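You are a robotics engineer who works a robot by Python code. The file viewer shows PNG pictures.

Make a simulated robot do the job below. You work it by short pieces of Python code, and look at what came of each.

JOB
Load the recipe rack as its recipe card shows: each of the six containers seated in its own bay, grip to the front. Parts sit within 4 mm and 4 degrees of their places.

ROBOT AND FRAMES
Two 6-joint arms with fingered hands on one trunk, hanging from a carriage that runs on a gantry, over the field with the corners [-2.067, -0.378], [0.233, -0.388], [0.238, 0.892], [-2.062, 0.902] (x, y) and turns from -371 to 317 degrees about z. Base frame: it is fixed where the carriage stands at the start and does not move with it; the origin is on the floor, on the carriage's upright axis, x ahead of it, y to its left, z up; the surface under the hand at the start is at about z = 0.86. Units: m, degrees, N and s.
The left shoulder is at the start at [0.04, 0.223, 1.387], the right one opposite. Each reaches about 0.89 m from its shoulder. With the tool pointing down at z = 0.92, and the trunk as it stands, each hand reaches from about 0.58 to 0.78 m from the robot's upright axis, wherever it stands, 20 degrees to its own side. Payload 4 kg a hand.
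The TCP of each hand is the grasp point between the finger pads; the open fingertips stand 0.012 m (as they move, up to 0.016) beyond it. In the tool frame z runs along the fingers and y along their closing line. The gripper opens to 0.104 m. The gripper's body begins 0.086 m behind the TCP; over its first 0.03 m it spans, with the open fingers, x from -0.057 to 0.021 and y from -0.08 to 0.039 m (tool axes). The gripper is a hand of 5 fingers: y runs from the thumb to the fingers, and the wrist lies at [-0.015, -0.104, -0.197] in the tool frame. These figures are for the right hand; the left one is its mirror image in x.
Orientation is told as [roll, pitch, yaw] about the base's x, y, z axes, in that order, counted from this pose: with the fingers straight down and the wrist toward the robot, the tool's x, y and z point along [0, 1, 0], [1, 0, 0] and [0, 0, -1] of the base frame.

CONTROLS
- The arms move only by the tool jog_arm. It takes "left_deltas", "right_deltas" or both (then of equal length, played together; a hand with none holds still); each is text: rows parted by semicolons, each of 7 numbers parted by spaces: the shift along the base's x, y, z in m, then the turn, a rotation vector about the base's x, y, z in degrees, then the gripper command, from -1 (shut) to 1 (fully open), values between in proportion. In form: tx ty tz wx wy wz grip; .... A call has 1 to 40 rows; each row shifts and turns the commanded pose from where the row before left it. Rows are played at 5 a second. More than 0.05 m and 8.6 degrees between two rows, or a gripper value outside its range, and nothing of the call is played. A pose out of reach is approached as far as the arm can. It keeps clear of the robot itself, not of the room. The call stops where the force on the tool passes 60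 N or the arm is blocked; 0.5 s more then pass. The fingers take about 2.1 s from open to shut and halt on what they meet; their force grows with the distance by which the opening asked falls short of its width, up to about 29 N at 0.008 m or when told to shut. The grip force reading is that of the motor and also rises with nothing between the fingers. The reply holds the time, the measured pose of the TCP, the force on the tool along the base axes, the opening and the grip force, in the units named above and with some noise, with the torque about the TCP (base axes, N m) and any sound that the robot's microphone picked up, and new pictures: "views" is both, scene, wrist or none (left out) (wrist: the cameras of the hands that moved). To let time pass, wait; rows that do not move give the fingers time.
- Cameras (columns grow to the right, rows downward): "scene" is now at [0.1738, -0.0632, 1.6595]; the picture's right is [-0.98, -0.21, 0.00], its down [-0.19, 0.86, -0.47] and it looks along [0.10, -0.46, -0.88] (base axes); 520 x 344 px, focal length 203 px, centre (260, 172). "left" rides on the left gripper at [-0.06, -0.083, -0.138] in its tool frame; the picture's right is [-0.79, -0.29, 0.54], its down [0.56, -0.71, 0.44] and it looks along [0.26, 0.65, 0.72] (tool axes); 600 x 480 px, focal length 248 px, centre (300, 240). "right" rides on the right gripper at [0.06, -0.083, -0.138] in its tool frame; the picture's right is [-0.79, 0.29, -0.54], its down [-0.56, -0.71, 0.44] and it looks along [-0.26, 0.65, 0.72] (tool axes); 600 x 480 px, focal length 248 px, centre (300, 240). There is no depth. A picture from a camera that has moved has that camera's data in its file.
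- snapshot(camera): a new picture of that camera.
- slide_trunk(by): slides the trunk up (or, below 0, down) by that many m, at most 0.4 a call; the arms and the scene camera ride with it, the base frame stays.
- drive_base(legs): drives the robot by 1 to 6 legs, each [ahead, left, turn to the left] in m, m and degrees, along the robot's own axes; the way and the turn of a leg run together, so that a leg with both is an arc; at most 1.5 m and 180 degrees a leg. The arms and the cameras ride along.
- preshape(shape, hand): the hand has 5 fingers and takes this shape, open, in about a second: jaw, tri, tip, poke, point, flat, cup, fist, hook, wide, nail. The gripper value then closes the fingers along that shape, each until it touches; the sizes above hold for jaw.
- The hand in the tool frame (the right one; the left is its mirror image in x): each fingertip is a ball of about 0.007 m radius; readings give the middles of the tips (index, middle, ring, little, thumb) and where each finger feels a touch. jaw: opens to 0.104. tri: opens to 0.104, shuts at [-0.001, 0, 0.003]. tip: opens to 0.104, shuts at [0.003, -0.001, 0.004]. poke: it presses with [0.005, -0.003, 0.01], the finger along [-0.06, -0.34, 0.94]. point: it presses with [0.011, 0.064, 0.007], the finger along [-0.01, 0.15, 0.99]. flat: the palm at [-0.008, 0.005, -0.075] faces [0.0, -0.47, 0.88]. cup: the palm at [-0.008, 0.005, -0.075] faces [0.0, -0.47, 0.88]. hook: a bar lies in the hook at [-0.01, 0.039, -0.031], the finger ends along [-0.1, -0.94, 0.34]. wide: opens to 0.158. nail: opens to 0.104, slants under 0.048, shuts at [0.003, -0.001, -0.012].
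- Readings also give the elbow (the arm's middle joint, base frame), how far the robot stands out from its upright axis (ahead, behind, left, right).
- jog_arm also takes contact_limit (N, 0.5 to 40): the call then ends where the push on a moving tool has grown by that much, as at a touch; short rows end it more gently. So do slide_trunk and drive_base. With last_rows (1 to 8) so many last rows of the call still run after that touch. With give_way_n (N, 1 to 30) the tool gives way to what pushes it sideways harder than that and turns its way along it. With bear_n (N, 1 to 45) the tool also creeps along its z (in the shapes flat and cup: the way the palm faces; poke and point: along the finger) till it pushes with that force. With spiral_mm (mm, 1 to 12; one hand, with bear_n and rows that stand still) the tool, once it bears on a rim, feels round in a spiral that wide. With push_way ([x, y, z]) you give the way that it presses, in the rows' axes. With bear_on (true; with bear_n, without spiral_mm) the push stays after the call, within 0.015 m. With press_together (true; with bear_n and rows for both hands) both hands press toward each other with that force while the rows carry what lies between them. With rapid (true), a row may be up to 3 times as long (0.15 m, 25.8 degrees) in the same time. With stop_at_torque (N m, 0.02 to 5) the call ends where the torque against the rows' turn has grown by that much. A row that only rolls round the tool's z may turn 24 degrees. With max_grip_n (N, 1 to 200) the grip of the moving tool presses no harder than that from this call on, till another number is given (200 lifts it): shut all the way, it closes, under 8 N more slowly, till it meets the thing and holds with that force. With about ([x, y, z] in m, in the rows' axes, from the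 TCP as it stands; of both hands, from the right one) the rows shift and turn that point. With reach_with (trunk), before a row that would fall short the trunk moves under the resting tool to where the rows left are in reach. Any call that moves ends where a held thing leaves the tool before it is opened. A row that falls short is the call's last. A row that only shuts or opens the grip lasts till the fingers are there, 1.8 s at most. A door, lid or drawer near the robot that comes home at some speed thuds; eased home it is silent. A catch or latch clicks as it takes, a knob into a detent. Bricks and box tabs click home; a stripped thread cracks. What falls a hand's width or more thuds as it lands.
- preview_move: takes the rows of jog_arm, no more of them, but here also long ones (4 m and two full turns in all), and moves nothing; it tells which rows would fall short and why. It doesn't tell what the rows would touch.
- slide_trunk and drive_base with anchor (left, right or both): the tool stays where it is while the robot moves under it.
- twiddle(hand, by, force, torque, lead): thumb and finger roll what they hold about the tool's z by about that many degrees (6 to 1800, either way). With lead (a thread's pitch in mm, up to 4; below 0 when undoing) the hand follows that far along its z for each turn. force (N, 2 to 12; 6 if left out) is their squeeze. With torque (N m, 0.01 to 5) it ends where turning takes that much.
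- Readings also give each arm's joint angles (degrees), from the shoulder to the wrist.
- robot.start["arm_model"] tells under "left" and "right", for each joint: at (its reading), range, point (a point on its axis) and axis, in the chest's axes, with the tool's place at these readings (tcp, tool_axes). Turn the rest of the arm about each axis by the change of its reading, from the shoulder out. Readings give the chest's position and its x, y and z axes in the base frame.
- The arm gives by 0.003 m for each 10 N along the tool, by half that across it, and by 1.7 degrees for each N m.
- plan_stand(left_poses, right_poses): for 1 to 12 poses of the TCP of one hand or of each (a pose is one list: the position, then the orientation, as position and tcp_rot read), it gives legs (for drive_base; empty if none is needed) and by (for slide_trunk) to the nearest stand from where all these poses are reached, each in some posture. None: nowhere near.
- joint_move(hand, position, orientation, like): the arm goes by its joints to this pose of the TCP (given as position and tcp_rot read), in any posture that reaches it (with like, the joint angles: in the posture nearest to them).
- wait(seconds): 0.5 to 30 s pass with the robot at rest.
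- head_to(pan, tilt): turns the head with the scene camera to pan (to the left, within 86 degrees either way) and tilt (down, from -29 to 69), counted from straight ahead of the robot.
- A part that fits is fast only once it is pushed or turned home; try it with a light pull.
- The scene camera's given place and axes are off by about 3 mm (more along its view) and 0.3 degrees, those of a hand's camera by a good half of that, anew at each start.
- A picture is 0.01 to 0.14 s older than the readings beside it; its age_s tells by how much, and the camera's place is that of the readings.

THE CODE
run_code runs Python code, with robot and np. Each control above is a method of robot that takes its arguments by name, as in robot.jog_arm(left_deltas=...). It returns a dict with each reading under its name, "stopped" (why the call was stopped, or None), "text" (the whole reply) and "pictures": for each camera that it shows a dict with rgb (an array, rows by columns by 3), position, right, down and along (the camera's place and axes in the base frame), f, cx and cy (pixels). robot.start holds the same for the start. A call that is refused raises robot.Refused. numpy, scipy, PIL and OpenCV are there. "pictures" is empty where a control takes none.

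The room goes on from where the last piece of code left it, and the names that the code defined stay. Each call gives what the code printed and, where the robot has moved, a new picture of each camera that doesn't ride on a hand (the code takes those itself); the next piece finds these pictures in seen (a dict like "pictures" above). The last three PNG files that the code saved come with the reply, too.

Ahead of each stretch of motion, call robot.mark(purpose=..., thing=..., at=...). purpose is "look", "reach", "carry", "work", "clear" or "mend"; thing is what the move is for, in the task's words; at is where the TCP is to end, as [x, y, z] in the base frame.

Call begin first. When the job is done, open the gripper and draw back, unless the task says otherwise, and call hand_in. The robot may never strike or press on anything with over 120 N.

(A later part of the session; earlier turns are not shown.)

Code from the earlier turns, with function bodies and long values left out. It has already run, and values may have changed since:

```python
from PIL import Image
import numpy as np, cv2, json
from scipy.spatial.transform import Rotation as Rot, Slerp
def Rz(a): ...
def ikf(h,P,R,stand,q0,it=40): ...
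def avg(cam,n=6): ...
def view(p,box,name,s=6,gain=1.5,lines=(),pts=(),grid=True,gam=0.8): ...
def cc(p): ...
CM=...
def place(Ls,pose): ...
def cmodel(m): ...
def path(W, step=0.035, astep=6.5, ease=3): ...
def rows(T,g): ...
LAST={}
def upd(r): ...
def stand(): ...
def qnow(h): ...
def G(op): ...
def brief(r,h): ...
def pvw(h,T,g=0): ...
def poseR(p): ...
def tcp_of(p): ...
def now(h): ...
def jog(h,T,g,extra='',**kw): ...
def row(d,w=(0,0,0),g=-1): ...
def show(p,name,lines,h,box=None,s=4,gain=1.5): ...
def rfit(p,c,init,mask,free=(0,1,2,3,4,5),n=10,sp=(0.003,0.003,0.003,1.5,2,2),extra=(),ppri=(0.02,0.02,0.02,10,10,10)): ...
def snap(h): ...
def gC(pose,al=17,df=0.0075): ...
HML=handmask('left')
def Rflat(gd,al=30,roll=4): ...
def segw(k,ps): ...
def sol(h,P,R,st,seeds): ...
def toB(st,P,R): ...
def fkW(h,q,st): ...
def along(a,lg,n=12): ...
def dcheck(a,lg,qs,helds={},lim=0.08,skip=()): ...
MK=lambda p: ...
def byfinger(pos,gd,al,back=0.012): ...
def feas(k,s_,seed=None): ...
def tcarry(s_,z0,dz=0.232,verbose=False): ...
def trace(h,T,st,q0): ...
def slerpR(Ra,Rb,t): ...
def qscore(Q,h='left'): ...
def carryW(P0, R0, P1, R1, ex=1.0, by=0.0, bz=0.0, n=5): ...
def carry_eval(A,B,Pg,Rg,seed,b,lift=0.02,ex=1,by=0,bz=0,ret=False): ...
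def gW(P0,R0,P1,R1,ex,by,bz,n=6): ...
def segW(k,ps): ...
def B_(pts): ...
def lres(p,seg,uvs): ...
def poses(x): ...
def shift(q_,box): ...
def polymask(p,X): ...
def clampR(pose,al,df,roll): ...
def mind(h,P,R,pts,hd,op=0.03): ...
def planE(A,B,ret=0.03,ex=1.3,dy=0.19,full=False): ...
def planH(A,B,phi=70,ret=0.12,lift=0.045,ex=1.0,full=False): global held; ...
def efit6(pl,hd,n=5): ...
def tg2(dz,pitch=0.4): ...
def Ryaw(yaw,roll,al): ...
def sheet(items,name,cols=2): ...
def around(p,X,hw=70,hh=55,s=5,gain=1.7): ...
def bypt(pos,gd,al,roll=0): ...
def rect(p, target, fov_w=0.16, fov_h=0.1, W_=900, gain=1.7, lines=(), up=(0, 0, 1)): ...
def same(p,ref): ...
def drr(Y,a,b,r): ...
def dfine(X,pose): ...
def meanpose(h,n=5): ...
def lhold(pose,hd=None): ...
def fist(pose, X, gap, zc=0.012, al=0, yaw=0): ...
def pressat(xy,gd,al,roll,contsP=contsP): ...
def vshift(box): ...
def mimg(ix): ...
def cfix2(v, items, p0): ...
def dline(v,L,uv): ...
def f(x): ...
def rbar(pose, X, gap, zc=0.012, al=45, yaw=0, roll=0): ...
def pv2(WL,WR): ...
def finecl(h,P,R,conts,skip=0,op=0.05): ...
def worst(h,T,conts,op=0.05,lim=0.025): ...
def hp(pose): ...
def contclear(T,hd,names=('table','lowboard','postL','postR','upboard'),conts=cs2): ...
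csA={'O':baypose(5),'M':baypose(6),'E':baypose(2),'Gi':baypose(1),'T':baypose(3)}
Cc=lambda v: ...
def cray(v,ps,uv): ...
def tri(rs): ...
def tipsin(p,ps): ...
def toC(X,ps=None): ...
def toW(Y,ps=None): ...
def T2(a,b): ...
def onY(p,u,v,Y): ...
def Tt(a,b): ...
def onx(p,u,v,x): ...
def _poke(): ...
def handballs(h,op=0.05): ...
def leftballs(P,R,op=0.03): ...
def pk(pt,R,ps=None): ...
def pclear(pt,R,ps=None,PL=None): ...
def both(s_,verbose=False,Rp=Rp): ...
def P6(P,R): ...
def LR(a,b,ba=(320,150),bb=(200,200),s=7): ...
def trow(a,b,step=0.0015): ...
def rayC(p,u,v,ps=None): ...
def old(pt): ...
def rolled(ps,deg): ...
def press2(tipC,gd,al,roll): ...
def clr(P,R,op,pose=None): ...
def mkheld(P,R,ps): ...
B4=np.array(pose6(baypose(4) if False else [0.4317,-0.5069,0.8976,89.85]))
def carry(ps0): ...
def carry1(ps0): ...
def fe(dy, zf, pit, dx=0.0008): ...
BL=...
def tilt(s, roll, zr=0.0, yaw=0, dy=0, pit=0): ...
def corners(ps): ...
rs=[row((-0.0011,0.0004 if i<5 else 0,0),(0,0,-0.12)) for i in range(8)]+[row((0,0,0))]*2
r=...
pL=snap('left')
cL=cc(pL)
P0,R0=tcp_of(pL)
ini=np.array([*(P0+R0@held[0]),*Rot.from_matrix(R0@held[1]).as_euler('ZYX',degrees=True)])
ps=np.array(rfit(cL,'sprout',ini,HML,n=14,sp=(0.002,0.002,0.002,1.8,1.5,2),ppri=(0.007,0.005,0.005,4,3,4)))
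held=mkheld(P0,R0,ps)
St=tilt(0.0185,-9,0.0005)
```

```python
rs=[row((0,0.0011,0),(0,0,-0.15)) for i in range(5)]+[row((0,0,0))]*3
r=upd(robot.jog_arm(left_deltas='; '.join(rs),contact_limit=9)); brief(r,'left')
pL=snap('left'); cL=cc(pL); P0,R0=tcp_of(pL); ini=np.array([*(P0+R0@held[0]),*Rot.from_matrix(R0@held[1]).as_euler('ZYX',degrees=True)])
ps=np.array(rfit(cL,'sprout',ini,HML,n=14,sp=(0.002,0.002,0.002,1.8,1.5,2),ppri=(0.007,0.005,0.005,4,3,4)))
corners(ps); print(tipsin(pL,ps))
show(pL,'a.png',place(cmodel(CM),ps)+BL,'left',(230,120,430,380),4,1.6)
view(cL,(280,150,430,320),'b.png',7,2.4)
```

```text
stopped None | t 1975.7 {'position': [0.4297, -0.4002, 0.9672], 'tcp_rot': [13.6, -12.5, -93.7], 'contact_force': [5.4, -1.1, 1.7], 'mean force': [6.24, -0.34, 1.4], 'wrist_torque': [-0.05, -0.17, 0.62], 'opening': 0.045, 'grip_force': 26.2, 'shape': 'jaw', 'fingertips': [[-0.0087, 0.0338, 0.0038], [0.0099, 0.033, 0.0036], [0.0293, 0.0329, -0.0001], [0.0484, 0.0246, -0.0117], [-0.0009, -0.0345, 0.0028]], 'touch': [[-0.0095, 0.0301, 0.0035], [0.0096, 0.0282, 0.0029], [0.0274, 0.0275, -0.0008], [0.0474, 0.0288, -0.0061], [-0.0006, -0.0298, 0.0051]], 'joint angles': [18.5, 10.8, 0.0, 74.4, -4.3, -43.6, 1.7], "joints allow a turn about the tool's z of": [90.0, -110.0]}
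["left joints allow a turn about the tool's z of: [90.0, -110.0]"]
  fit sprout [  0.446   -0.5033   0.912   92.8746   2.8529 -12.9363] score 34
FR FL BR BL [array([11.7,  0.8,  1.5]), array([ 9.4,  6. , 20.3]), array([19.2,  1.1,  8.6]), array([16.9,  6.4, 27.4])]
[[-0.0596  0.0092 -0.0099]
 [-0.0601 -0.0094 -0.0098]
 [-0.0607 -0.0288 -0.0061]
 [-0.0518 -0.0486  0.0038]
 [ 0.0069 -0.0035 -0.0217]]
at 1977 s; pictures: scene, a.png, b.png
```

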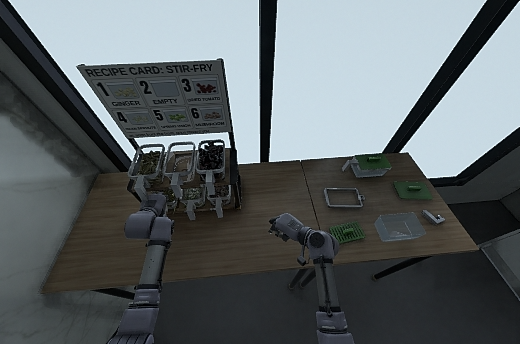

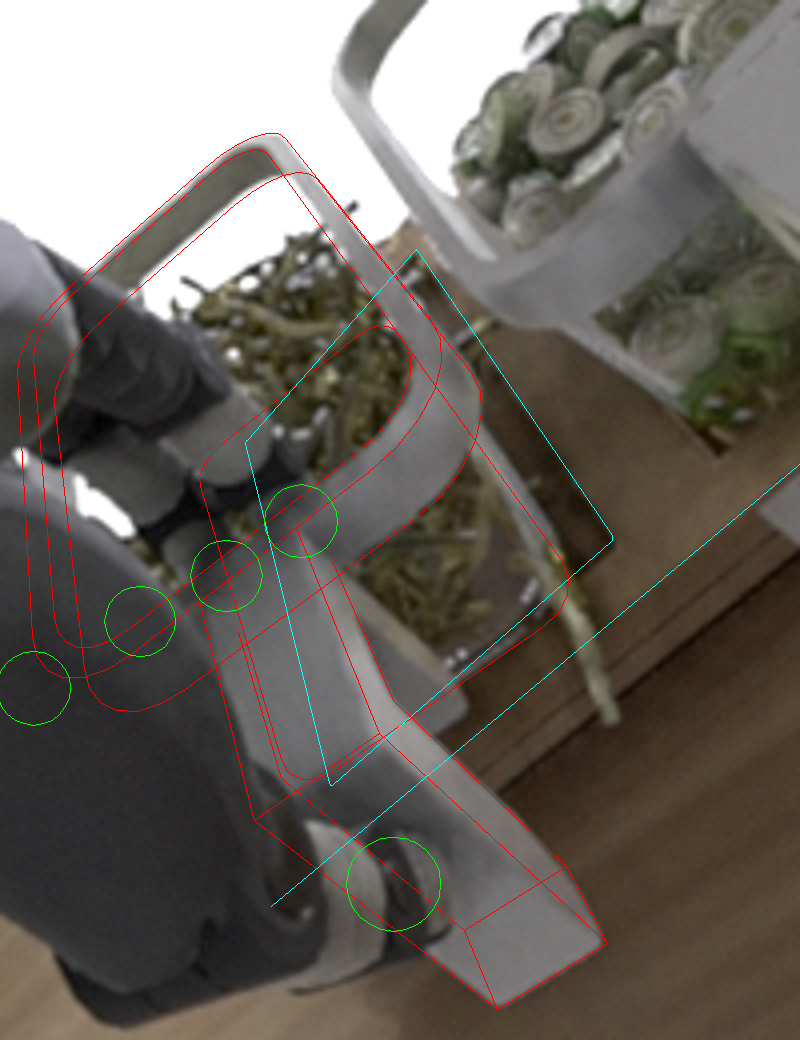

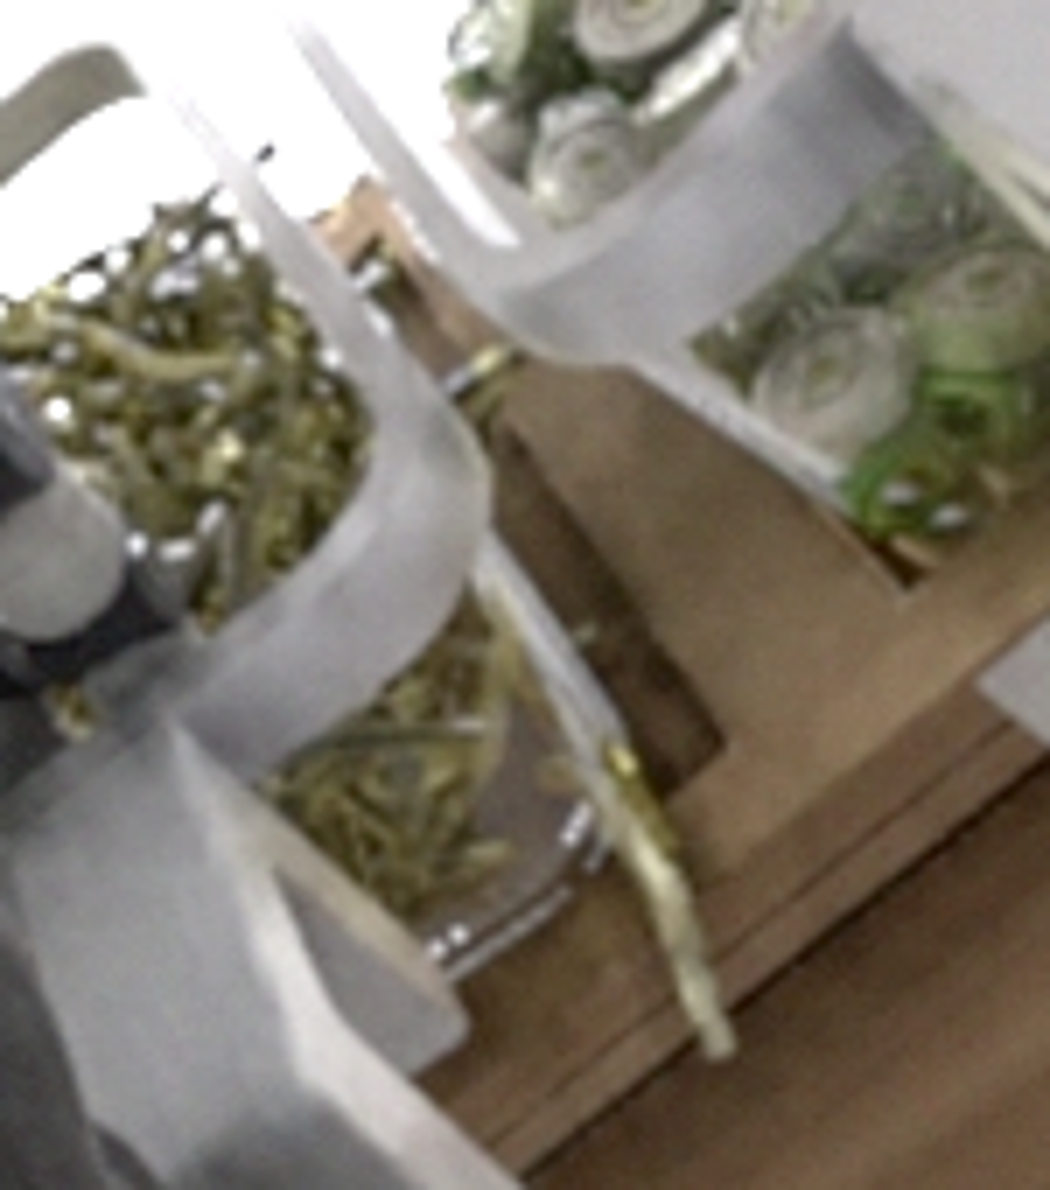

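```python
Rr=Rot.from_rotvec(poseR(B4)[:,0]*np.radians(2.5)).as_matrix(); piv=toW((0,0.042,0),ps)
P1=piv+Rr@(P0-piv)+[0.0055,-0.002,-0.003]; R1=Rz(0.8)@Rr@R0
T=path([(P0,R0),(P1,R1)],step=0.0025,astep=1,ease=1); print(worst('left',T,csA,0.047,0.016))
r=upd(robot.jog_arm(left_deltas=rows(T,-1)+'; '+'; '.join([row((0,0,0))]*2))); brief(r,'left')
P_,R_,_=gC(np.zeros(6),22,0.0075); Pe=toW(P_+[0.002,0.003,0.016],St); Re=poseR(St)@R_
T=path([(P1,R1),((P1+Pe)/2+[0,0.001,-0.002],slerpR(R1,Re,0.65)),(Pe,Re)],step=0.004,astep=2,ease=1); T=[T[0]]*5+T
g=[G(0.05),G(0.058),G(0.066),G(0.074),G(0.08)]+list(np.linspace(G(0.085),1,len(T)-6))
print(worst('left',T[5:],csA,0.09,0.016))
r=upd(robot.jog_arm(left_deltas=rows(T,g))); brief(r,'left')
pL=avg('left',2); cL=cc(pL); P0,R0=tcp_of(pL)
ps=np.array(rfit(cL,'sprout',St,HML,n=16,sp=(0.003,0.002,0.002,1.8,1.5,2),ppri=(0.008,0.005,0.005,4,3,4)))
corners(ps)
show(pL,'a.png',place(cmodel(CM),ps)+BL,'left',(230,140,450,420),4,1.6)
view(cL,(280,180,430,350),'b.png',7,2.4)
```

```text
{'Gihandle': (0.0029, 35, 0), 'upboard': (0.0079, 21, 0), 'postL': (0.014, 18, 5)}
stopped None | t 1982.5 {'position': [0.435, -0.4009, 0.9628], 'tcp_rot': [10.6, -12.6, -92.5], 'contact_force': [4.0, 1.8, 4.6], 'mean force': [4.17, 2.59, 4.62], 'wrist_torque': [0.06, 0.08, 0.26], 'opening': 0.045, 'grip_force': 25.9, 'shape': 'jaw', 'fingertips': [[-0.0088, 0.0327, 0.0034], [0.0099, 0.033, 0.0036], [0.0293, 0.0329, -0.0001], [0.0484, 0.0246, -0.0117], [-0.0009, -0.0345, 0.0028]], 'touch': [[-0.0093, 0.029, 0.004], [0.0105, 0.0288, 0.0027], [0.0275, 0.0279, -0.0013], [0.0458, 0.029, -0.0056], [-0.0016, -0.0293, 0.0055]], 'joint angles': [18.8, 12.4, 0.0, 73.7, 0.0, -43.3, 2.0], "joints allow a turn about the tool's z of": [80.0, -110.0]}
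["left joints allow a turn about the tool's z of: [80.0, -110.0]"]
{'Gihandle': (0.0114, 35, 0), 'upboard': (0.0109, 21, 7), 'postL': (0.0153, 19, 0)}
stopped None | t 1988.2 {'position': [0.4323, -0.3988, 0.9692], 'tcp_rot': [8.9, -21.4, -94.7], 'contact_force': [-0.1, -0.8, 0.3], 'wrist_torque': [-0.01, 0.01, -0.01], 'opening': 0.0966, 'grip_force': 0.1, 'shape': 'jaw', 'fingertips': [[-0.0112, 0.0583, 0.0024], [0.0097, 0.0593, 0.0037], [0.0314, 0.0592, 0.0011], [0.0553, 0.0539, -0.0178], [-0.0002, -0.0593, 0.0019]], 'joint angles': [13.7, 13.9, 0.0, 77.6, 3.7, -33.0, 1.8], "joints allow a turn about the tool's z of": [110.0, -140.0]}
["left joints allow a turn about the tool's z of: [110.0, -140.0]"]
  fit sprout [ 0.4501 -0.5051  0.9051 94.3016  1.5279 -6.9259] score 32
FR FL BR BL [array([13.3, -1.8,  0.6]), array([12.5,  5. , 10.7]), array([24.4, -1.3,  4.4]), array([23.5,  5.4, 14.5])]
at 1990 s; pictures: scene, a.png, b.png
```

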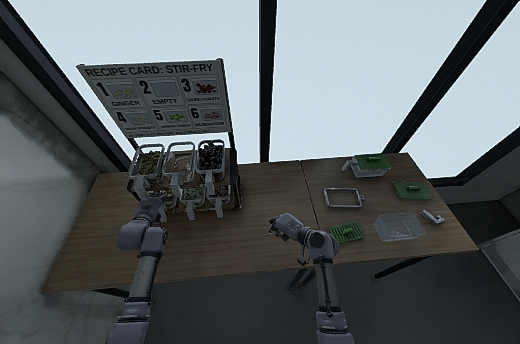

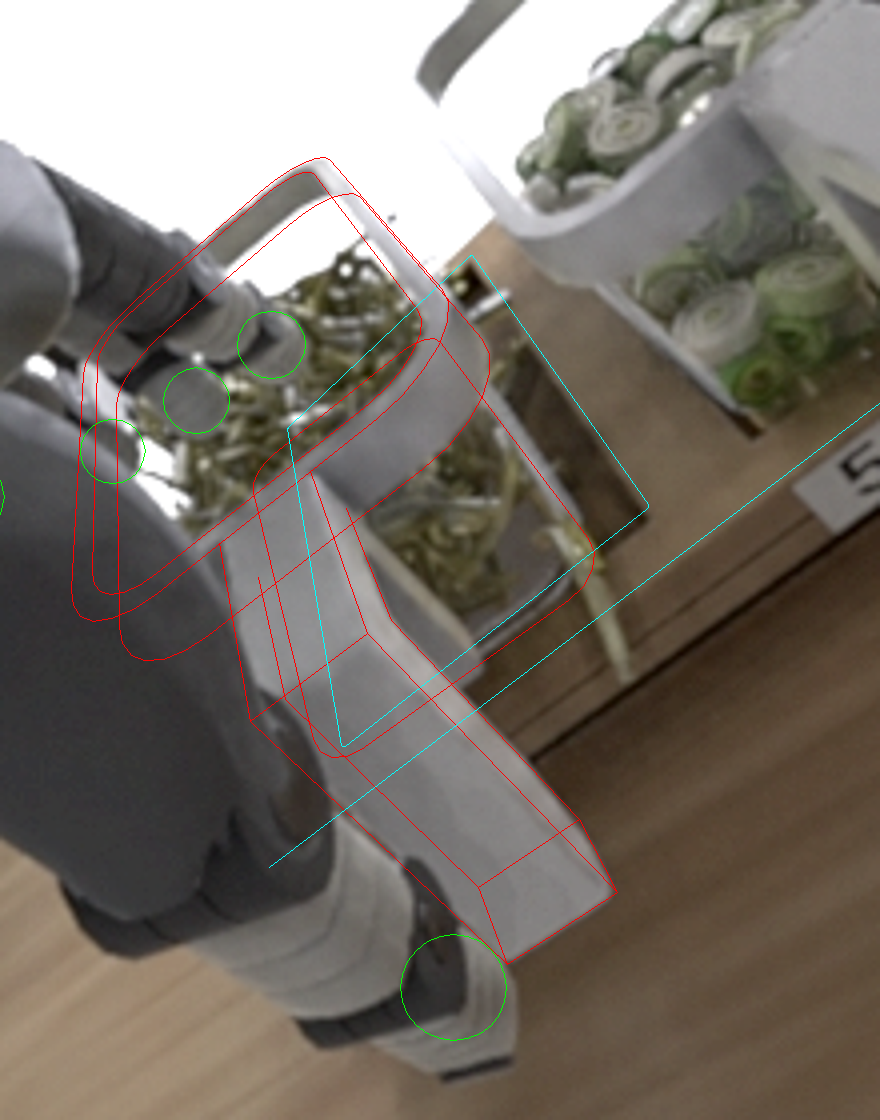

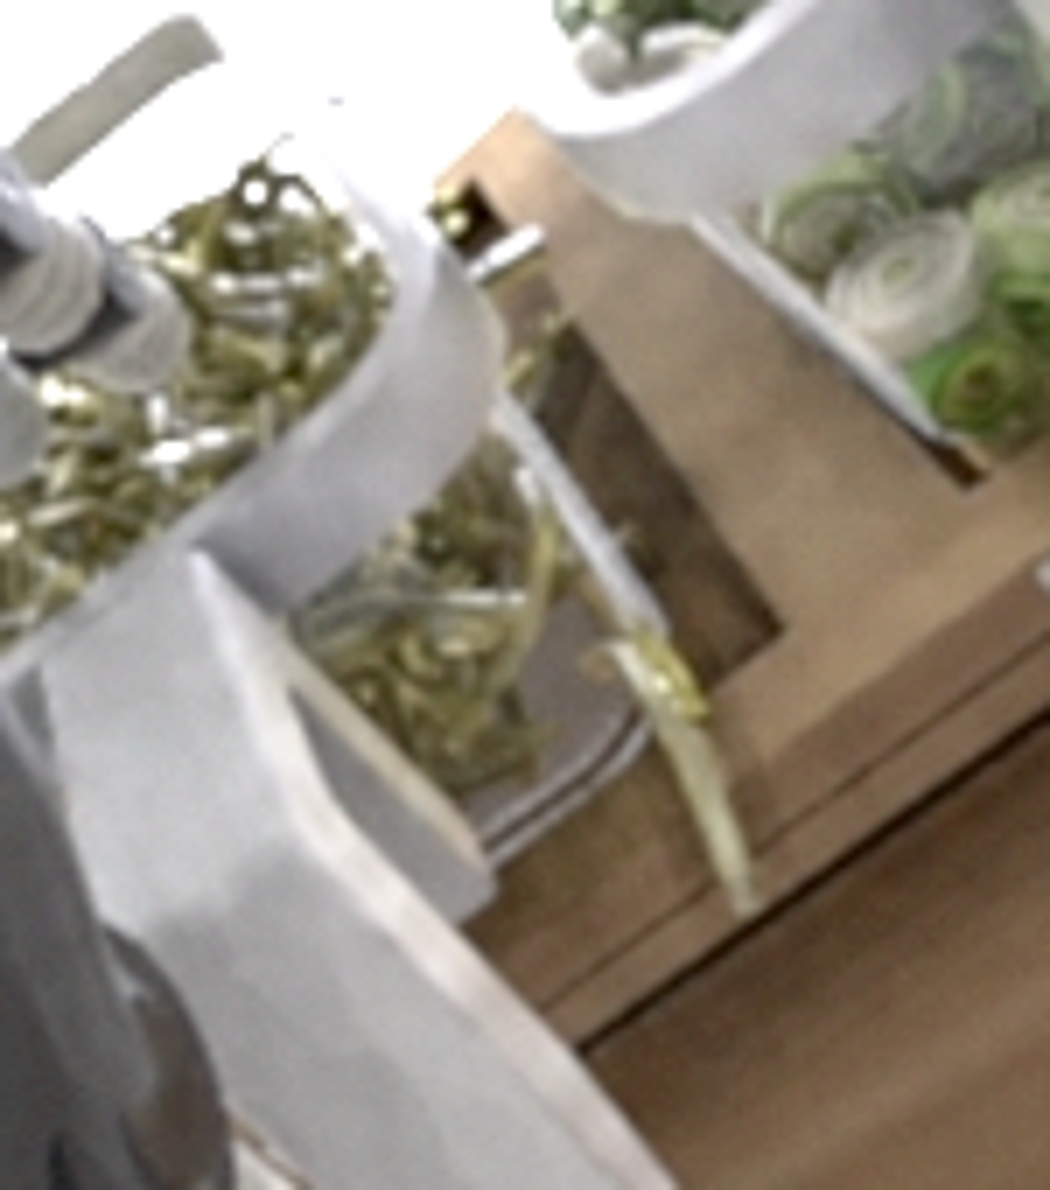

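```python
ST=np.array(ps); st=stand(); print(st,qnow('left'),qnow('right'),LAST['right_position'])
TIPJ=np.array([0.01,0.007,0.004])
def side(x,y,z,gd,al=42,ro=0):
    R=Rflat(gd,al,ro); return np.array([x,y,z])-R@TIPJ,R
for gd in (0,8,16):
  res=[]
  for bx in (0.14,0.18,0.22):
   for by in (0.05,0.1,0.15,0.2):
    for hd in (-105,-95.6,-85,-75):
     for z in (1.38,1.4426):
        s_=[bx,by,hd,z]; Qs=[]; ok=True; xm=0
        for x in (0.56,0.475):
            q,e,pts,mg=ikf('left',*side(x,-0.515,0.93,gd),s_,[20,30,0,60,90,-80,-90]); ok&=e<1e-3; Qs.append(q); xm=max(xm,pts[:,0].max())
            if not ok: break
        if ok: res.append((round(float(qscore(np.array(Qs))),1),s_,round(float(xm),3),Qs[0].round().tolist(),Qs[1].round().tolist()))
  res.sort(reverse=True); print(gd,len(res))
  for r_ in res[:4]: print('  ',r_)
  for r_ in [x for x in res if x[1][2]==-95.6 and x[1][3]>1.4][:3]: print('   *',r_)
```

```text
[0.0851, 0.2607, -95.57205872202196, 1.4425] [13.7, 13.9, 0.0, 77.6, 3.7, -33.0, 1.8] [9.9, -6.4, 0.0, 87.8, 52.5, -61.2, -55.5] [-0.009, -0.2723, 0.9561]
0 0
8 0
16 1
   (23.3, [0.22, 0.05, -105, 1.38], 0.77, [20.0, 47.0, 0.0, 39.0, 124.0, -92.0, -107.0], [8.0, 44.0, 0.0, 64.0, 126.0, -75.0, -98.0])
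at 1990 s; pictures: none, as the robot has not moved
```

```python
for gd in (8,15,22,30):
  res=[]
  for bx in (0.19,0.225):
   for by in (0.0,0.04,0.08,0.12):
    for hd in (-105,-95.6,-85,-75,-65):
     for z in (1.32,1.38,1.4426):
        s_=[bx,by,hd,z]; Qs=[]; ok=True; xm=0
        for x in (0.535,0.475):
            q,e,pts,mg=ikf('left',*side(x,-0.515,0.93,gd),s_,[15,45,0,55,125,-85,-100]); ok&=e<1e-3; Qs.append(q); xm=max(xm,pts[:,0].max())
            if not ok: break
        if ok: res.append((round(float(qscore(np.array(Qs))),1),s_,round(float(xm),3),Qs[0].round().tolist(),Qs[1].round().tolist()))
  res.sort(reverse=True); print(gd,len(res))
  for r_ in res[:3]: print('  ',r_)
  for r_ in sorted([x for x in res if x[0]>8],key=lambda x:-x[1][1]-0.3*x[1][3])[:3]: print('   *',r_)
print(robot.plan_stand(left_poses=[P6(*side(x,-0.515,0.93,15)) for x in (0.535,0.475)])['text'])
```

```text
8 16
   (25.7, [0.225, 0.04, -105, 1.32], 0.751, [13.0, 52.0, 0.0, 60.0, 130.0, -89.0, -96.0], [8.0, 49.0, 0.0, 72.0, 128.0, -80.0, -91.0])
   (25.3, [0.225, 0.0, -105, 1.38], 0.751, [8.0, 49.0, 0.0, 56.0, 129.0, -90.0, -105.0], [3.0, 46.0, 0.0, 70.0, 128.0, -80.0, -99.0])
   (25.1, [0.19, 0.0, -105, 1.32], 0.751, [3.0, 58.0, 0.0, 62.0, 139.0, -89.0, -101.0], [-1.0, 57.0, 0.0, 75.0, 139.0, -78.0, -97.0])
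   * (17.8, [0.225, 0.08, -105, 1.32], 0.751, [28.0, 46.0, 0.0, 44.0, 118.0, -97.0, -98.0], [20.0, 44.0, 0.0, 61.0, 120.0, -87.0, -91.0])
   * (17.9, [0.225, 0.04, -105, 1.38], 0.751, [23.0, 44.0, 0.0, 40.0, 118.0, -97.0, -107.0], [14.0, 42.0, 0.0, 58.0, 121.0, -86.0, -99.0])
   * (25.7, [0.225, 0.04, -105, 1.32], 0.751, [13.0, 52.0, 0.0, 60.0, 130.0, -89.0, -96.0], [8.0, 49.0, 0.0, 72.0, 128.0, -80.0, -91.0])
15 31
   (34.0, [0.225, 0.0, -95.6, 1.32], 0.746, [11.0, 46.0, 0.0, 74.0, 124.0, -81.0, -89.0], [8.0, 41.0, 0.0, 84.0, 119.0, -74.0, -83.0])
   (30.8, [0.225, 0.08, -105, 1.32], 0.746, [17.0, 50.0, 0.0, 56.0, 127.0, -84.0, -95.0], [12.0, 47.0, 0.0, 70.0, 125.0, -75.0, -89.0])
   (30.3, [0.225, 0.04, -105, 1.38], 0.746, [12.0, 47.0, 0.0, 53.0, 128.0, -85.0, -103.0], [6.0, 45.0, 0.0, 67.0, 126.0, -75.0, -97.0])
   * (21.4, [0.225, 0.12, -105, 1.32], 0.746, [34.0, 44.0, 0.0, 36.0, 114.0, -93.0, -99.0], [24.0, 42.0, 0.0, 57.0, 117.0, -82.0, -90.0])
   * (16.7, [0.225, 0.08, -105, 1.38], 0.746, [30.0, 43.0, 0.0, 32.0, 115.0, -93.0, -108.0], [18.0, 41.0, 0.0, 54.0, 119.0, -81.0, -98.0])
   * (30.8, [0.225, 0.08, -105, 1.32], 0.746, [17.0, 50.0, 0.0, 56.0, 127.0, -84.0, -95.0], [12.0, 47.0, 0.0, 70.0, 125.0, -75.0, -89.0])
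22 44
   (39.9, [0.225, 0.04, -95.6, 1.32], 0.738, [14.0, 43.0, 0.0, 72.0, 120.0, -75.0, -86.0], [11.0, 39.0, 0.0, 82.0, 114.0, -69.0, -80.0])
   (39.5, [0.225, 0.0, -95.6, 1.38], 0.738, [8.0, 42.0, 0.0, 68.0, 122.0, -76.0, -95.0], [5.0, 37.0, 0.0, 79.0, 117.0, -69.0, -89.0])
   (36.2, [0.225, 0.12, -105, 1.32], 0.738, [21.0, 48.0, 0.0, 53.0, 124.0, -79.0, -93.0], [16.0, 45.0, 0.0, 67.0, 121.0, -69.0, -87.0])
   * (36.2, [0.225, 0.12, -105, 1.32], 0.738, [21.0, 48.0, 0.0, 53.0, 124.0, -79.0, -93.0], [16.0, 45.0, 0.0, 67.0, 121.0, -69.0, -87.0])
   * (25.7, [0.225, 0.12, -95.6, 1.32], 0.738, [39.0, 34.0, 0.0, 41.0, 105.0, -87.0, -94.0], [31.0, 30.0, 0.0, 58.0, 104.0, -79.0, -85.0])
   * (25.4, [0.19, 0.12, -105, 1.32], 0.738, [28.0, 48.0, 0.0, 40.0, 121.0, -87.0, -98.0], [18.0, 47.0, 0.0, 60.0, 123.0, -74.0, -90.0])
30 66
   (44.1, [0.225, 0.04, -95.6, 1.38], 0.726, [11.0, 40.0, 0.0, 68.0, 120.0, -68.0, -93.0], [7.0, 35.0, 0.0, 79.0, 113.0, -61.0, -86.0])
   (44.0, [0.225, 0.08, -95.6, 1.32], 0.726, [16.0, 41.0, 0.0, 71.0, 116.0, -67.0, -83.0], [13.0, 36.0, 0.0, 82.0, 109.0, -62.0, -77.0])
   (42.2, [0.225, 0.0, -95.6, 1.4426], 0.726, [8.0, 37.0, 0.0, 60.0, 122.0, -71.0, -103.0], [4.0, 32.0, 0.0, 71.0, 116.0, -63.0, -98.0])
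   * (33.3, [0.225, 0.12, -105, 1.38], 0.726, [18.0, 44.0, 0.0, 48.0, 125.0, -71.0, -100.0], [13.0, 41.0, 0.0, 63.0, 122.0, -62.0, -93.0])
   * (18.5, [0.225, 0.12, -95.6, 1.38], 0.726, [37.0, 32.0, 0.0, 34.0, 107.0, -79.0, -102.0], [27.0, 28.0, 0.0, 54.0, 105.0, -70.0, -92.0])
   * (17.6, [0.19, 0.12, -105, 1.38], 0.726, [27.0, 45.0, 0.0, 33.0, 122.0, -80.0, -105.0], [15.0, 43.0, 0.0, 55.0, 124.0, -67.0, -97.0])
legs: [[0.2785, 0.1765, 0.0]]
by: -0.2
at 1994 s; pictures: scene
```

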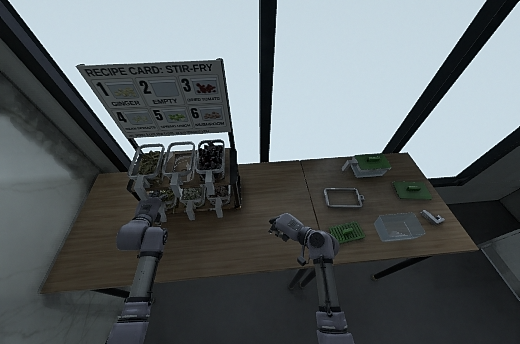

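```python
PR_,RR_=now('right'); qR=qnow('right')
for s_ in ([0.222,0.02,-95.6,1.34],[0.222,0.04,-95.6,1.32],[0.222,0.04,-100,1.34],[0.222,0.02,-100,1.36]):
    Qs=[ikf('left',*side(x,y,z,gd),s_,[15,45,0,55,125,-85,-100])[:2] for x,y,z,gd in ((0.59,-0.44,0.97,35),(0.56,-0.5,0.94,18),(0.53,-0.51,0.93,14),(0.475,-0.51,0.93,14))]
    print(s_,[(round(e,4),round(qscore(q[None]))) for q,e in Qs],Qs[2][0].round())
    q=qR; o=[]
    for f in np.linspace(0,1,5):
        s2=[st[0]+(s_[0]-st[0])*f,st[1]+(s_[1]-st[1])*f,st[2]+(s_[2]-st[2])*f,s_[3]]
        q,e,pts,mg=ikf('right',PR_,RR_,s2,q); o.append((round(e,4),q.round().astype(int).tolist()))
    print('    R',o)
```

```text
[0.222, 0.02, -95.6, 1.34] [(np.float64(0.0), -3), (np.float64(0.0), 33), (np.float64(0.0), 29), (np.float64(0.0), 35)] [ 17.  41.   0.  65. 118. -86. -91.]
    R [(np.float64(0.0), [11, -9, 0, 104, 44, -73, -42]), (np.float64(0.0), [1, -2, 0, 116, 50, -73, -39]), (np.float64(0.0), [-9, 9, 0, 126, 59, -68, -35]), (np.float64(0.0), [-21, 27, 0, 133, 68, -54, -33]), (np.float64(0.0001), [-38, 53, 0, 137, 82, -26, -36])]
[0.222, 0.04, -95.6, 1.32] [(np.float64(0.0), -1), (np.float64(0.0), 32), (np.float64(0.0), 28), (np.float64(0.0), 34)] [ 21.  41.   0.  64. 117. -87. -89.]
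    R [(np.float64(0.0), [12, -10, 0, 107, 43, -75, -39]), (np.float64(0.0), [3, -2, 0, 118, 49, -76, -36]), (np.float64(0.0), [-6, 9, 0, 127, 57, -70, -32]), (np.float64(0.0), [-18, 26, 0, 134, 67, -56, -29]), (np.float64(0.0), [-34, 53, 0, 138, 78, -29, -30])]
[0.222, 0.04, -100, 1.34] [(np.float64(0.0), -17), (np.float64(0.0), 34), (np.float64(0.0001), 30), (np.float64(0.0), 38)] [ 15.  45.   0.  62. 123. -85. -94.]
    R [(np.float64(0.0), [11, -9, 0, 104, 44, -73, -42]), (np.float64(0.0), [3, -4, 0, 114, 50, -75, -40]), (np.float64(0.0), [-5, 5, 0, 123, 57, -72, -38]), (np.float64(0.0), [-14, 18, 0, 129, 66, -64, -36]), (np.float64(0.0), [-24, 36, 0, 133, 78, -48, -37])]
[0.222, 0.02, -100, 1.36] [(np.float64(0.0), -17), (np.float64(0.0), 32), (np.float64(0.0), 31), (np.float64(0.0), 39)] [ 11.  46.   0.  63. 125. -84. -97.]
    R [(np.float64(0.0), [10, -9, 0, 102, 45, -71, -44]), (np.float64(0.0), [2, -3, 0, 113, 51, -72, -42]), (np.float64(0.0), [-7, 5, 0, 121, 58, -70, -41]), (np.float64(0.0), [-17, 19, 0, 128, 68, -61, -40]), (np.float64(0.0), [-28, 37, 0, 132, 80, -45, -42])]
at 1999 s; pictures: none, as the robot has not moved
```

```python
S2=[0.222,0.02,-95.6,1.345]; D=np.array([S2[0]-st[0],S2[1]-st[1],S2[3]-st[3]]); print(D)
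for pt in [(0.575,-0.45,0.965,22),(0.58,-0.46,0.96,20),(0.58,-0.44,0.97,18)]:
    q,e,pts,mg=ikf('left',*side(*pt),S2,[15,45,0,55,125,-85,-100]); print(pt,e,q.round(),pts[:,0].max())
PA,RA=side(0.578,-0.455,0.965,20)
P0,R0=now('left')
WL=[(P0,R0),(P0+[0,0.05,0.002],R0),(P0+[0.0,0.11,0.008],Rflat(80,25,-4)),(np.array([0.425,-0.25,1.015]),Rflat(52,33,0)),(PA-D,RA)]
TL=path(WL,step=0.025,astep=6,ease=2); print(len(TL))
Q,mg,er,xm=trace('left',TL,st,qnow('left')); print(mg,er,qscore(Q),np.abs(np.diff(Q,axis=0)).max()); print(Q[::3].round())
print(worst('left',TL[:9],dict(csA,s=ST),0.104,0.02),worst('left',TL[9:],dict(csA,s=ST),0.05,0.04))
ride=[(PA-D+[0,0,D[2]*f],RA) for f in np.linspace(0,1,5)]+[(PA-np.r_[D[:2],0]*(1-f),RA) for f in np.linspace(0,1,15)]
print(worst('left',ride,dict(csA,s=ST),0.0,0.06))
PRe=np.array([-0.07,-0.37,1.0]); RRe=Rflat(135,30,0)
TR=path([(PR_,RR_),(PRe-D,RRe)],step=0.02,astep=5,ease=2); Q,mg,er,xm=trace('right',TR,st,qR); print(len(TR),mg,er,qscore(Q,'right'),Q[-1].round())
print(worst('right',[(PRe-D*(1-f),RRe) for f in np.linspace(0,1,10)],csA,0.05,0.08))
```

```text
[ 0.1369 -0.2407 -0.0975]
(0.575, -0.45, 0.965, 22) 2.7676102932108137e-05 [ -6.  60.   0.  82. 143. -68. -96.] 0.7784514265546516
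(0.58, -0.46, 0.96, 20) 1.9122600765424293e-05 [ -0.  56.   0.  77. 137. -75. -95.] 0.7859911666248369
(0.58, -0.44, 0.97, 18) 1.1298582194133771e-05 [ -4.  60.   0.  80. 142. -74. -97.] 0.7883084375474113
19
24.45136226543235 7.500919089873531e-05 7.14219510279127 18.786635402936398
[[ 13.  14.   0.  78.   4. -33.   2.]
 [  4.  16.   0.  89.   3. -35.   6.]
 [ -8.  28.   0. 100.  29. -29.   3.]
 [-15.  42.   0. 105.  69. -22. -29.]
 [-14.  56.   0.  99. 121. -30. -74.]
 [ -9.  59.   0.  88. 139. -54. -92.]
 [ -2.  58.   0.  79. 139. -73. -95.]]
{'Gihandle': (0.0171, 32, 0), 'sbody': (0.0046, 6, 0), 'srim': (0.0046, 6, 0), 'shandle': (0.0058, 6, 2), 'upboard': (0.0139, 21, 0), 'postL': (0.0197, 19, 0)} {}
{'postL': (0.0221, 13, 15), 'upboard': (0.055, 21, 14), 'lowboard': (0.0515, 24, 16)}
18 15.064300480683926 9.351339878966607e-05 5.730776957475027 [-20.  55.   0. 129.  85. -33. -37.]
{}
at 2003 s; pictures: none, as the robot has not moved
```

```python
WL=[(P0,R0),(P0+[0,0.05,0.002],R0),(P0+[0.0,0.11,0.009],Rflat(80,27,-4)),(np.array([0.42,-0.25,1.02]),Rflat(52,41,0)),(PA-D,RA)]
TL=path(WL,step=0.022,astep=5.5,ease=2); n=len(TL)-1
Q,mg,er,xm=trace('left',TL,st,qnow('left')); print(n,mg,er,qscore(Q),np.abs(np.diff(Q,axis=0)).max())
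print(worst('left',TL[:10],dict(csA,s=ST),0.104,0.02),worst('left',TL[10:],dict(csA,s=ST),0.07,0.04))
TR=path([(PR_,RR_),(PRe-D,RRe)],step=0.02,astep=5,ease=2); TR=TR+[TR[-1]]*(n+1-len(TR)); assert len(TR)==len(TL)
pv2([TL[0]]+TL[1:],TR)
gl=np.r_[np.ones(10),np.linspace(0.8,-1,n-10)]
PUSH=side(0.478,-0.512,0.93,14)
robot.mark(purpose='mend',thing='bean sprouts container: push it into bay 4 from the side',at=[float(x) for x in PUSH[0]])
r=upd(robot.jog_arm(left_deltas=rows(TL,gl),right_deltas=rows(TR,-1))); brief(r,'left'); brief(r,'right')
```

```text
20 20.03053786957929 9.944037390950322e-05 0.11436073839023031 29.17355509759011
{'Gihandle': (0.0171, 32, 0), 'sbody': (0.0046, 6, 0), 'srim': (0.0046, 6, 0), 'shandle': (0.0056, 6, 2), 'upboard': (0.0139, 21, 0), 'postL': (0.0197, 19, 0)} {}
  PV: every row is in reach
left fingertips at the last pose, as now bent (base frame): [[0.398, -0.208, 1.096], [0.404, -0.228, 1.096], [0.413, -0.247, 1.099], [0.437, -0.264, 1.109], [0.484, -0.188, 1.019]]
right fingertips at the last pose, as now bent (base frame): [[-0.202, -0.127, 1.095], [-0.232, -0.119, 1.137], [-0.248, -0.125, 1.143], [-0.263, -0.132, 1.147], [-0.218, -0.11, 1.132]]
stopped None | t 2013.0 {'position': [0.4442, -0.202, 1.0607], 'tcp_rot': [0.2, -41.9, -159.9], 'contact_force': [1.0, -0.1, 0.7], 'wrist_torque': [-0.01, 0.02, -0.02], 'opening': 0.0, 'grip_force': 25.9, 'shape': 'jaw', 'fingertips': [[-0.0054, 0.0042, 0.004], [0.0108, 0.0043, 0.003], [0.0257, 0.0042, -0.0003], [0.044, 0.0052, -0.0119], [0.0014, -0.0004, 0.0009]], 'joint angles': [-2.3, 57.8, 0.0, 79.0, 139.4, -72.4, -95.2], "joints allow a turn about the tool's z of": [60.0, -50.0]}
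["left joints allow a turn about the tool's z of: [60.0, -50.0]", "right joints allow a turn about the tool's z of: [100.0, -90.0]"]
stopped None | t 2013.0 {'position': [-0.2067, -0.1313, 1.0981], 'tcp_rot': [0.4, -30.1, -45.2], 'contact_force': [-0.2, 0.0, -0.4], 'wrist_torque': [0.01, 0.0, 0.01], 'opening': 0.0002, 'grip_force': 0.0, 'shape': 'poke', 'fingertips': [[0.005, -0.0019, 0.0028], [-0.0102, -0.0033, -0.0467], [-0.026, -0.0061, -0.0556], [-0.0422, -0.0096, -0.062], [0.0061, -0.0029, -0.0415]], 'joint angles': [-19.2, 54.4, 0.0, 128.6, 84.7, -34.1, -37.2], "joints allow a turn about the tool's z of": [100.0, -90.0]}
["left joints allow a turn about the tool's z of: [60.0, -50.0]", "right joints allow a turn about the tool's z of: [100.0, -90.0]"]
at 2013 s; pictures: scene
```

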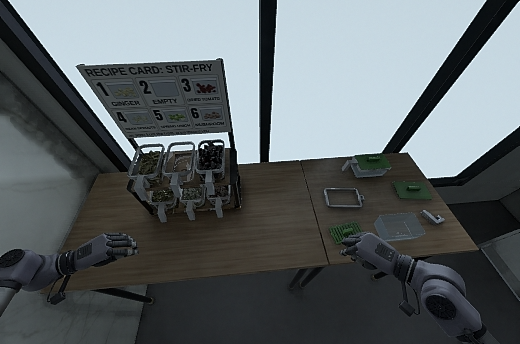

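```python
pA=avg('left',2)
r=upd(robot.slide_trunk(by=float(D[2]))); print(r['stopped'],r['left_position'],r['chest position'])
pB=avg('left',2)
h=np.radians(st[2]); d=D[:2]; leg=[float(d@[np.cos(h),np.sin(h)]),float(d@[-np.sin(h),np.cos(h)]),0]
r=upd(robot.drive_base(legs=[leg])); brief(r,'left'); print(r['chest position'],r['right_position'])
pL=avg('left',3); cL=cc(pL)
view(cL,(0,0,600,480),'a.png',2,1.5,place(cmodel(CM),ST)+BL)
view(cc(pB),(0,0,600,480),'b.png',2,1.5,place(cmodel(CM),ST)+BL)
```

```text
None [0.4456, -0.2024, 0.9626] [0.0869, 0.2606, 1.3465]
stopped None | t 2024.3 {'position': [0.5838, -0.4432, 0.9617], 'tcp_rot': [0.2, -41.9, -159.4], 'contact_force': [0.3, -0.5, 0.8], 'wrist_torque': [-0.02, 0.0, -0.02], 'opening': 0.0, 'grip_force': 26.5, 'shape': 'jaw', 'fingertips': [[-0.0054, 0.0042, 0.004], [0.0108, 0.0043, 0.003], [0.0257, 0.0042, -0.0003], [0.044, 0.0052, -0.0119], [0.0014, -0.0004, 0.0009]], 'joint angles': [-2.2, 57.6, 0.0, 78.8, 139.3, -72.5, -95.3]}
[0.2217, 0.0178, 1.3446] [-0.0676, -0.376, 1.0005]
at 2027 s; pictures: scene, a.png, b.png
```

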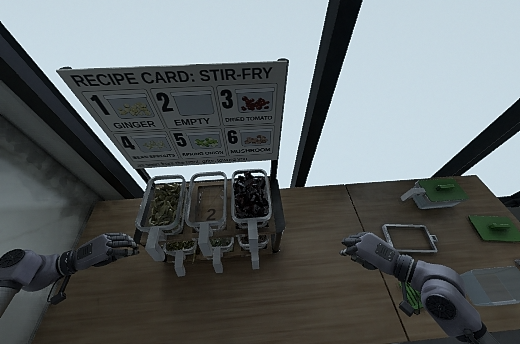

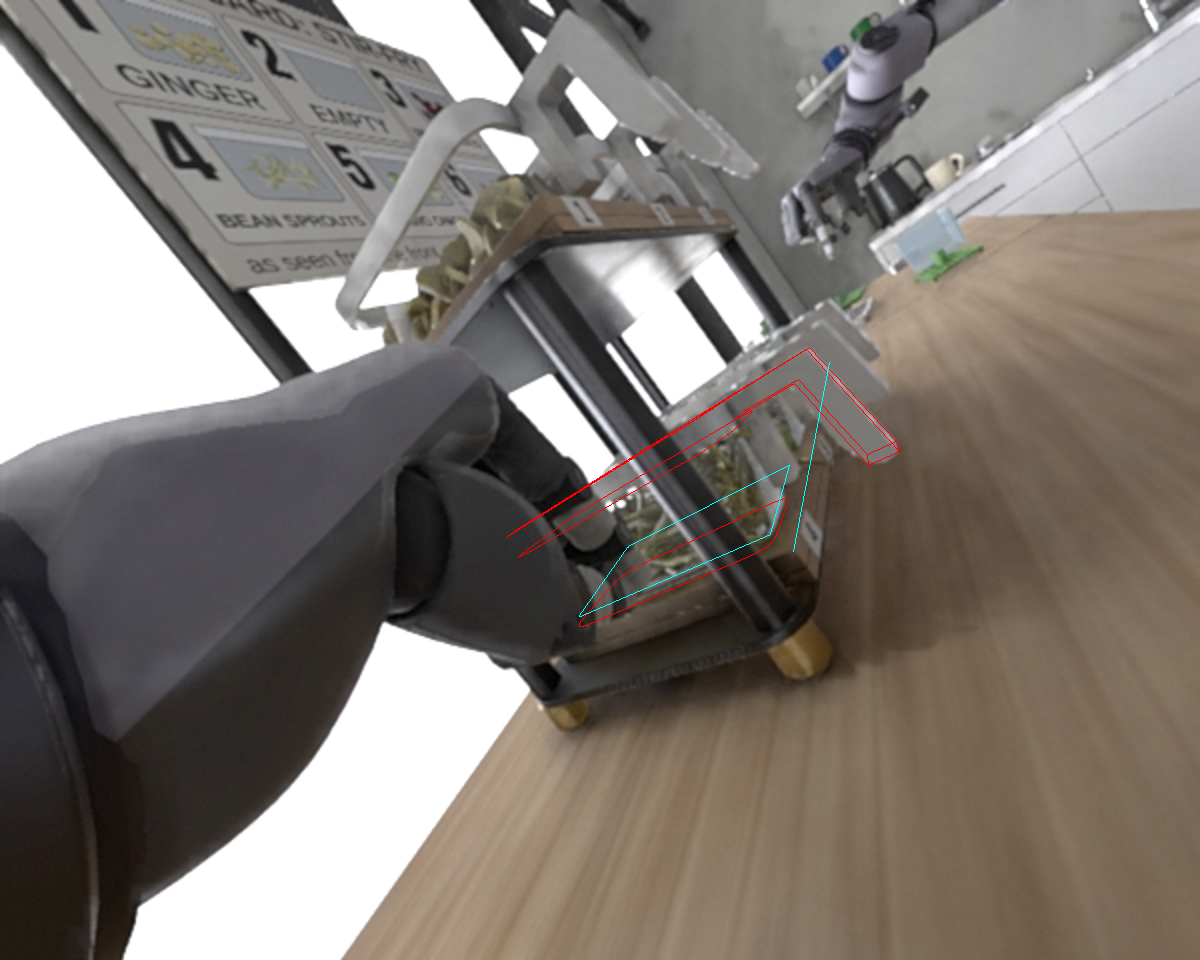

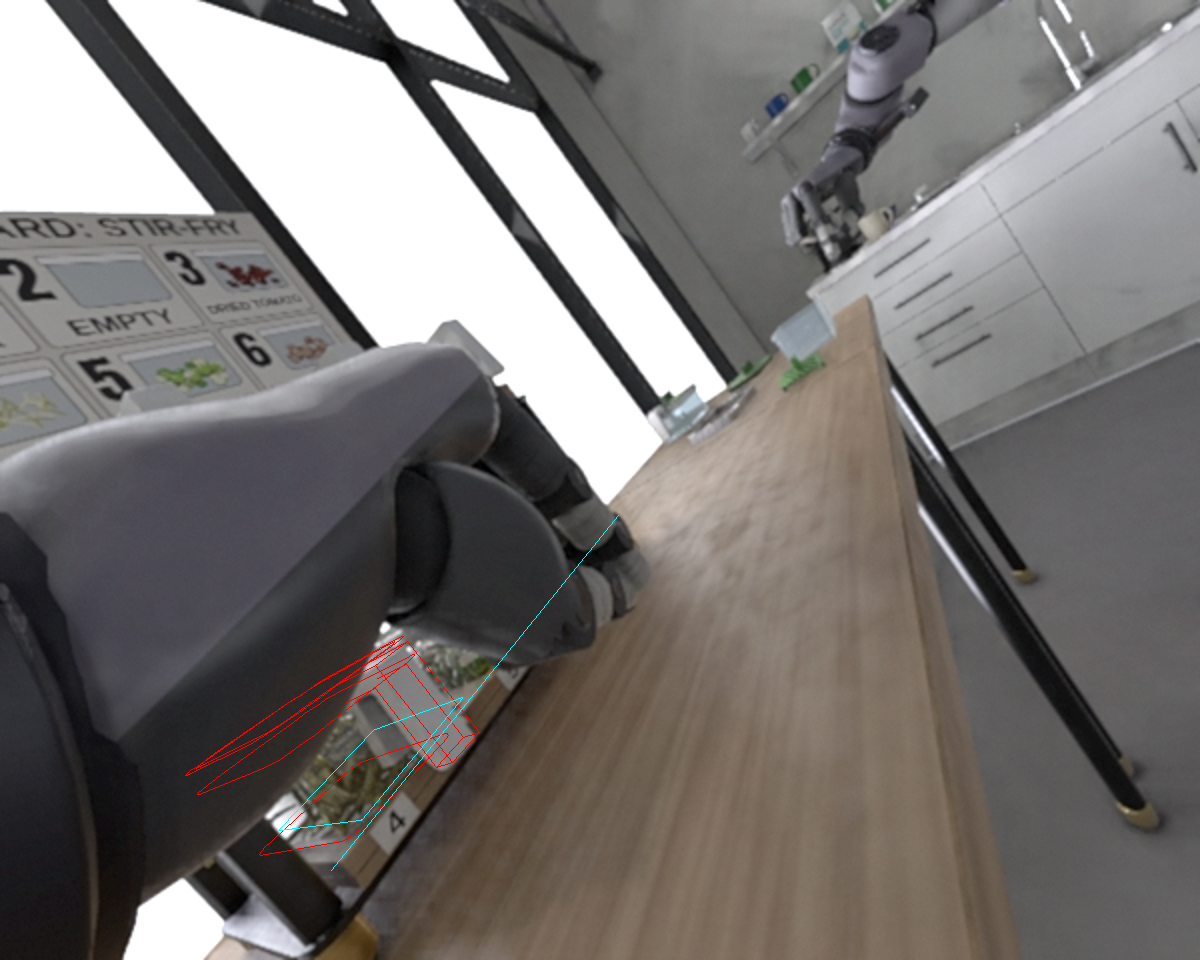

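```python
v=rect(cL,(0.495,-0.48,0.935),0.16,0.11,1100,2.0); Image.fromarray(v['rgb']).save('a.png'); vA=v
st=stand(); P0,R0=tcp_of(pL)
Pp,Rp_=side(0.545,-0.512,0.940,14,40)
T=path([(P0,R0),side(0.572,-0.497,0.95,16,41),(Pp,Rp_)],step=0.015,astep=4,ease=2)
print(worst('left',T,dict(csA,s=ST),0.0,0.04)); pvw('left',T,-1)
r=jog('left',T,-1)
pL=avg('left',3); cL=cc(pL)
v=rect(cL,(0.495,-0.49,0.935),0.16,0.11,1100,2.0); Image.fromarray(v['rgb']).save('b.png'); vB=v
show(pL,'c.png',place(cmodel(CM),ST)+BL,'left',(250,130,550,400),3,1.6)
```

```text
{'lowboard': (0.0254, 0, 8), 'srim': (0.0398, 1, 8)}
  PV: every row is in reach
stopped None | t 2033.8 {'position': [0.5486, -0.5006, 0.9374], 'tcp_rot': [-0.1, -40.3, -165.6], 'contact_force': [-0.3, -0.3, -0.2], 'wrist_torque': [-0.03, 0.0, 0.01], 'opening': 0.0, 'grip_force': 25.7, 'shape': 'jaw', 'fingertips': [[-0.0054, 0.0042, 0.004], [0.0108, 0.0043, 0.003], [0.0257, 0.0042, -0.0003], [0.044, 0.0052, -0.0119], [0.0014, -0.0004, 0.0009]], 'joint angles': [17.8, 42.2, 0.0, 64.9, 117.0, -86.9, -90.5], "joints allow a turn about the tool's z of": [40.0, -180.0]}
["left joints allow a turn about the tool's z of: [40.0, -180.0]"]
  at [ 0.5488 -0.4996  0.9375] [  -0.1119  -40.2205 -165.6322] off [-0.0015  0.0008 -0.0011] [0.0289 0.2348 0.2957]
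at 2036 s; pictures: scene, a.png, b.png, c.png
```

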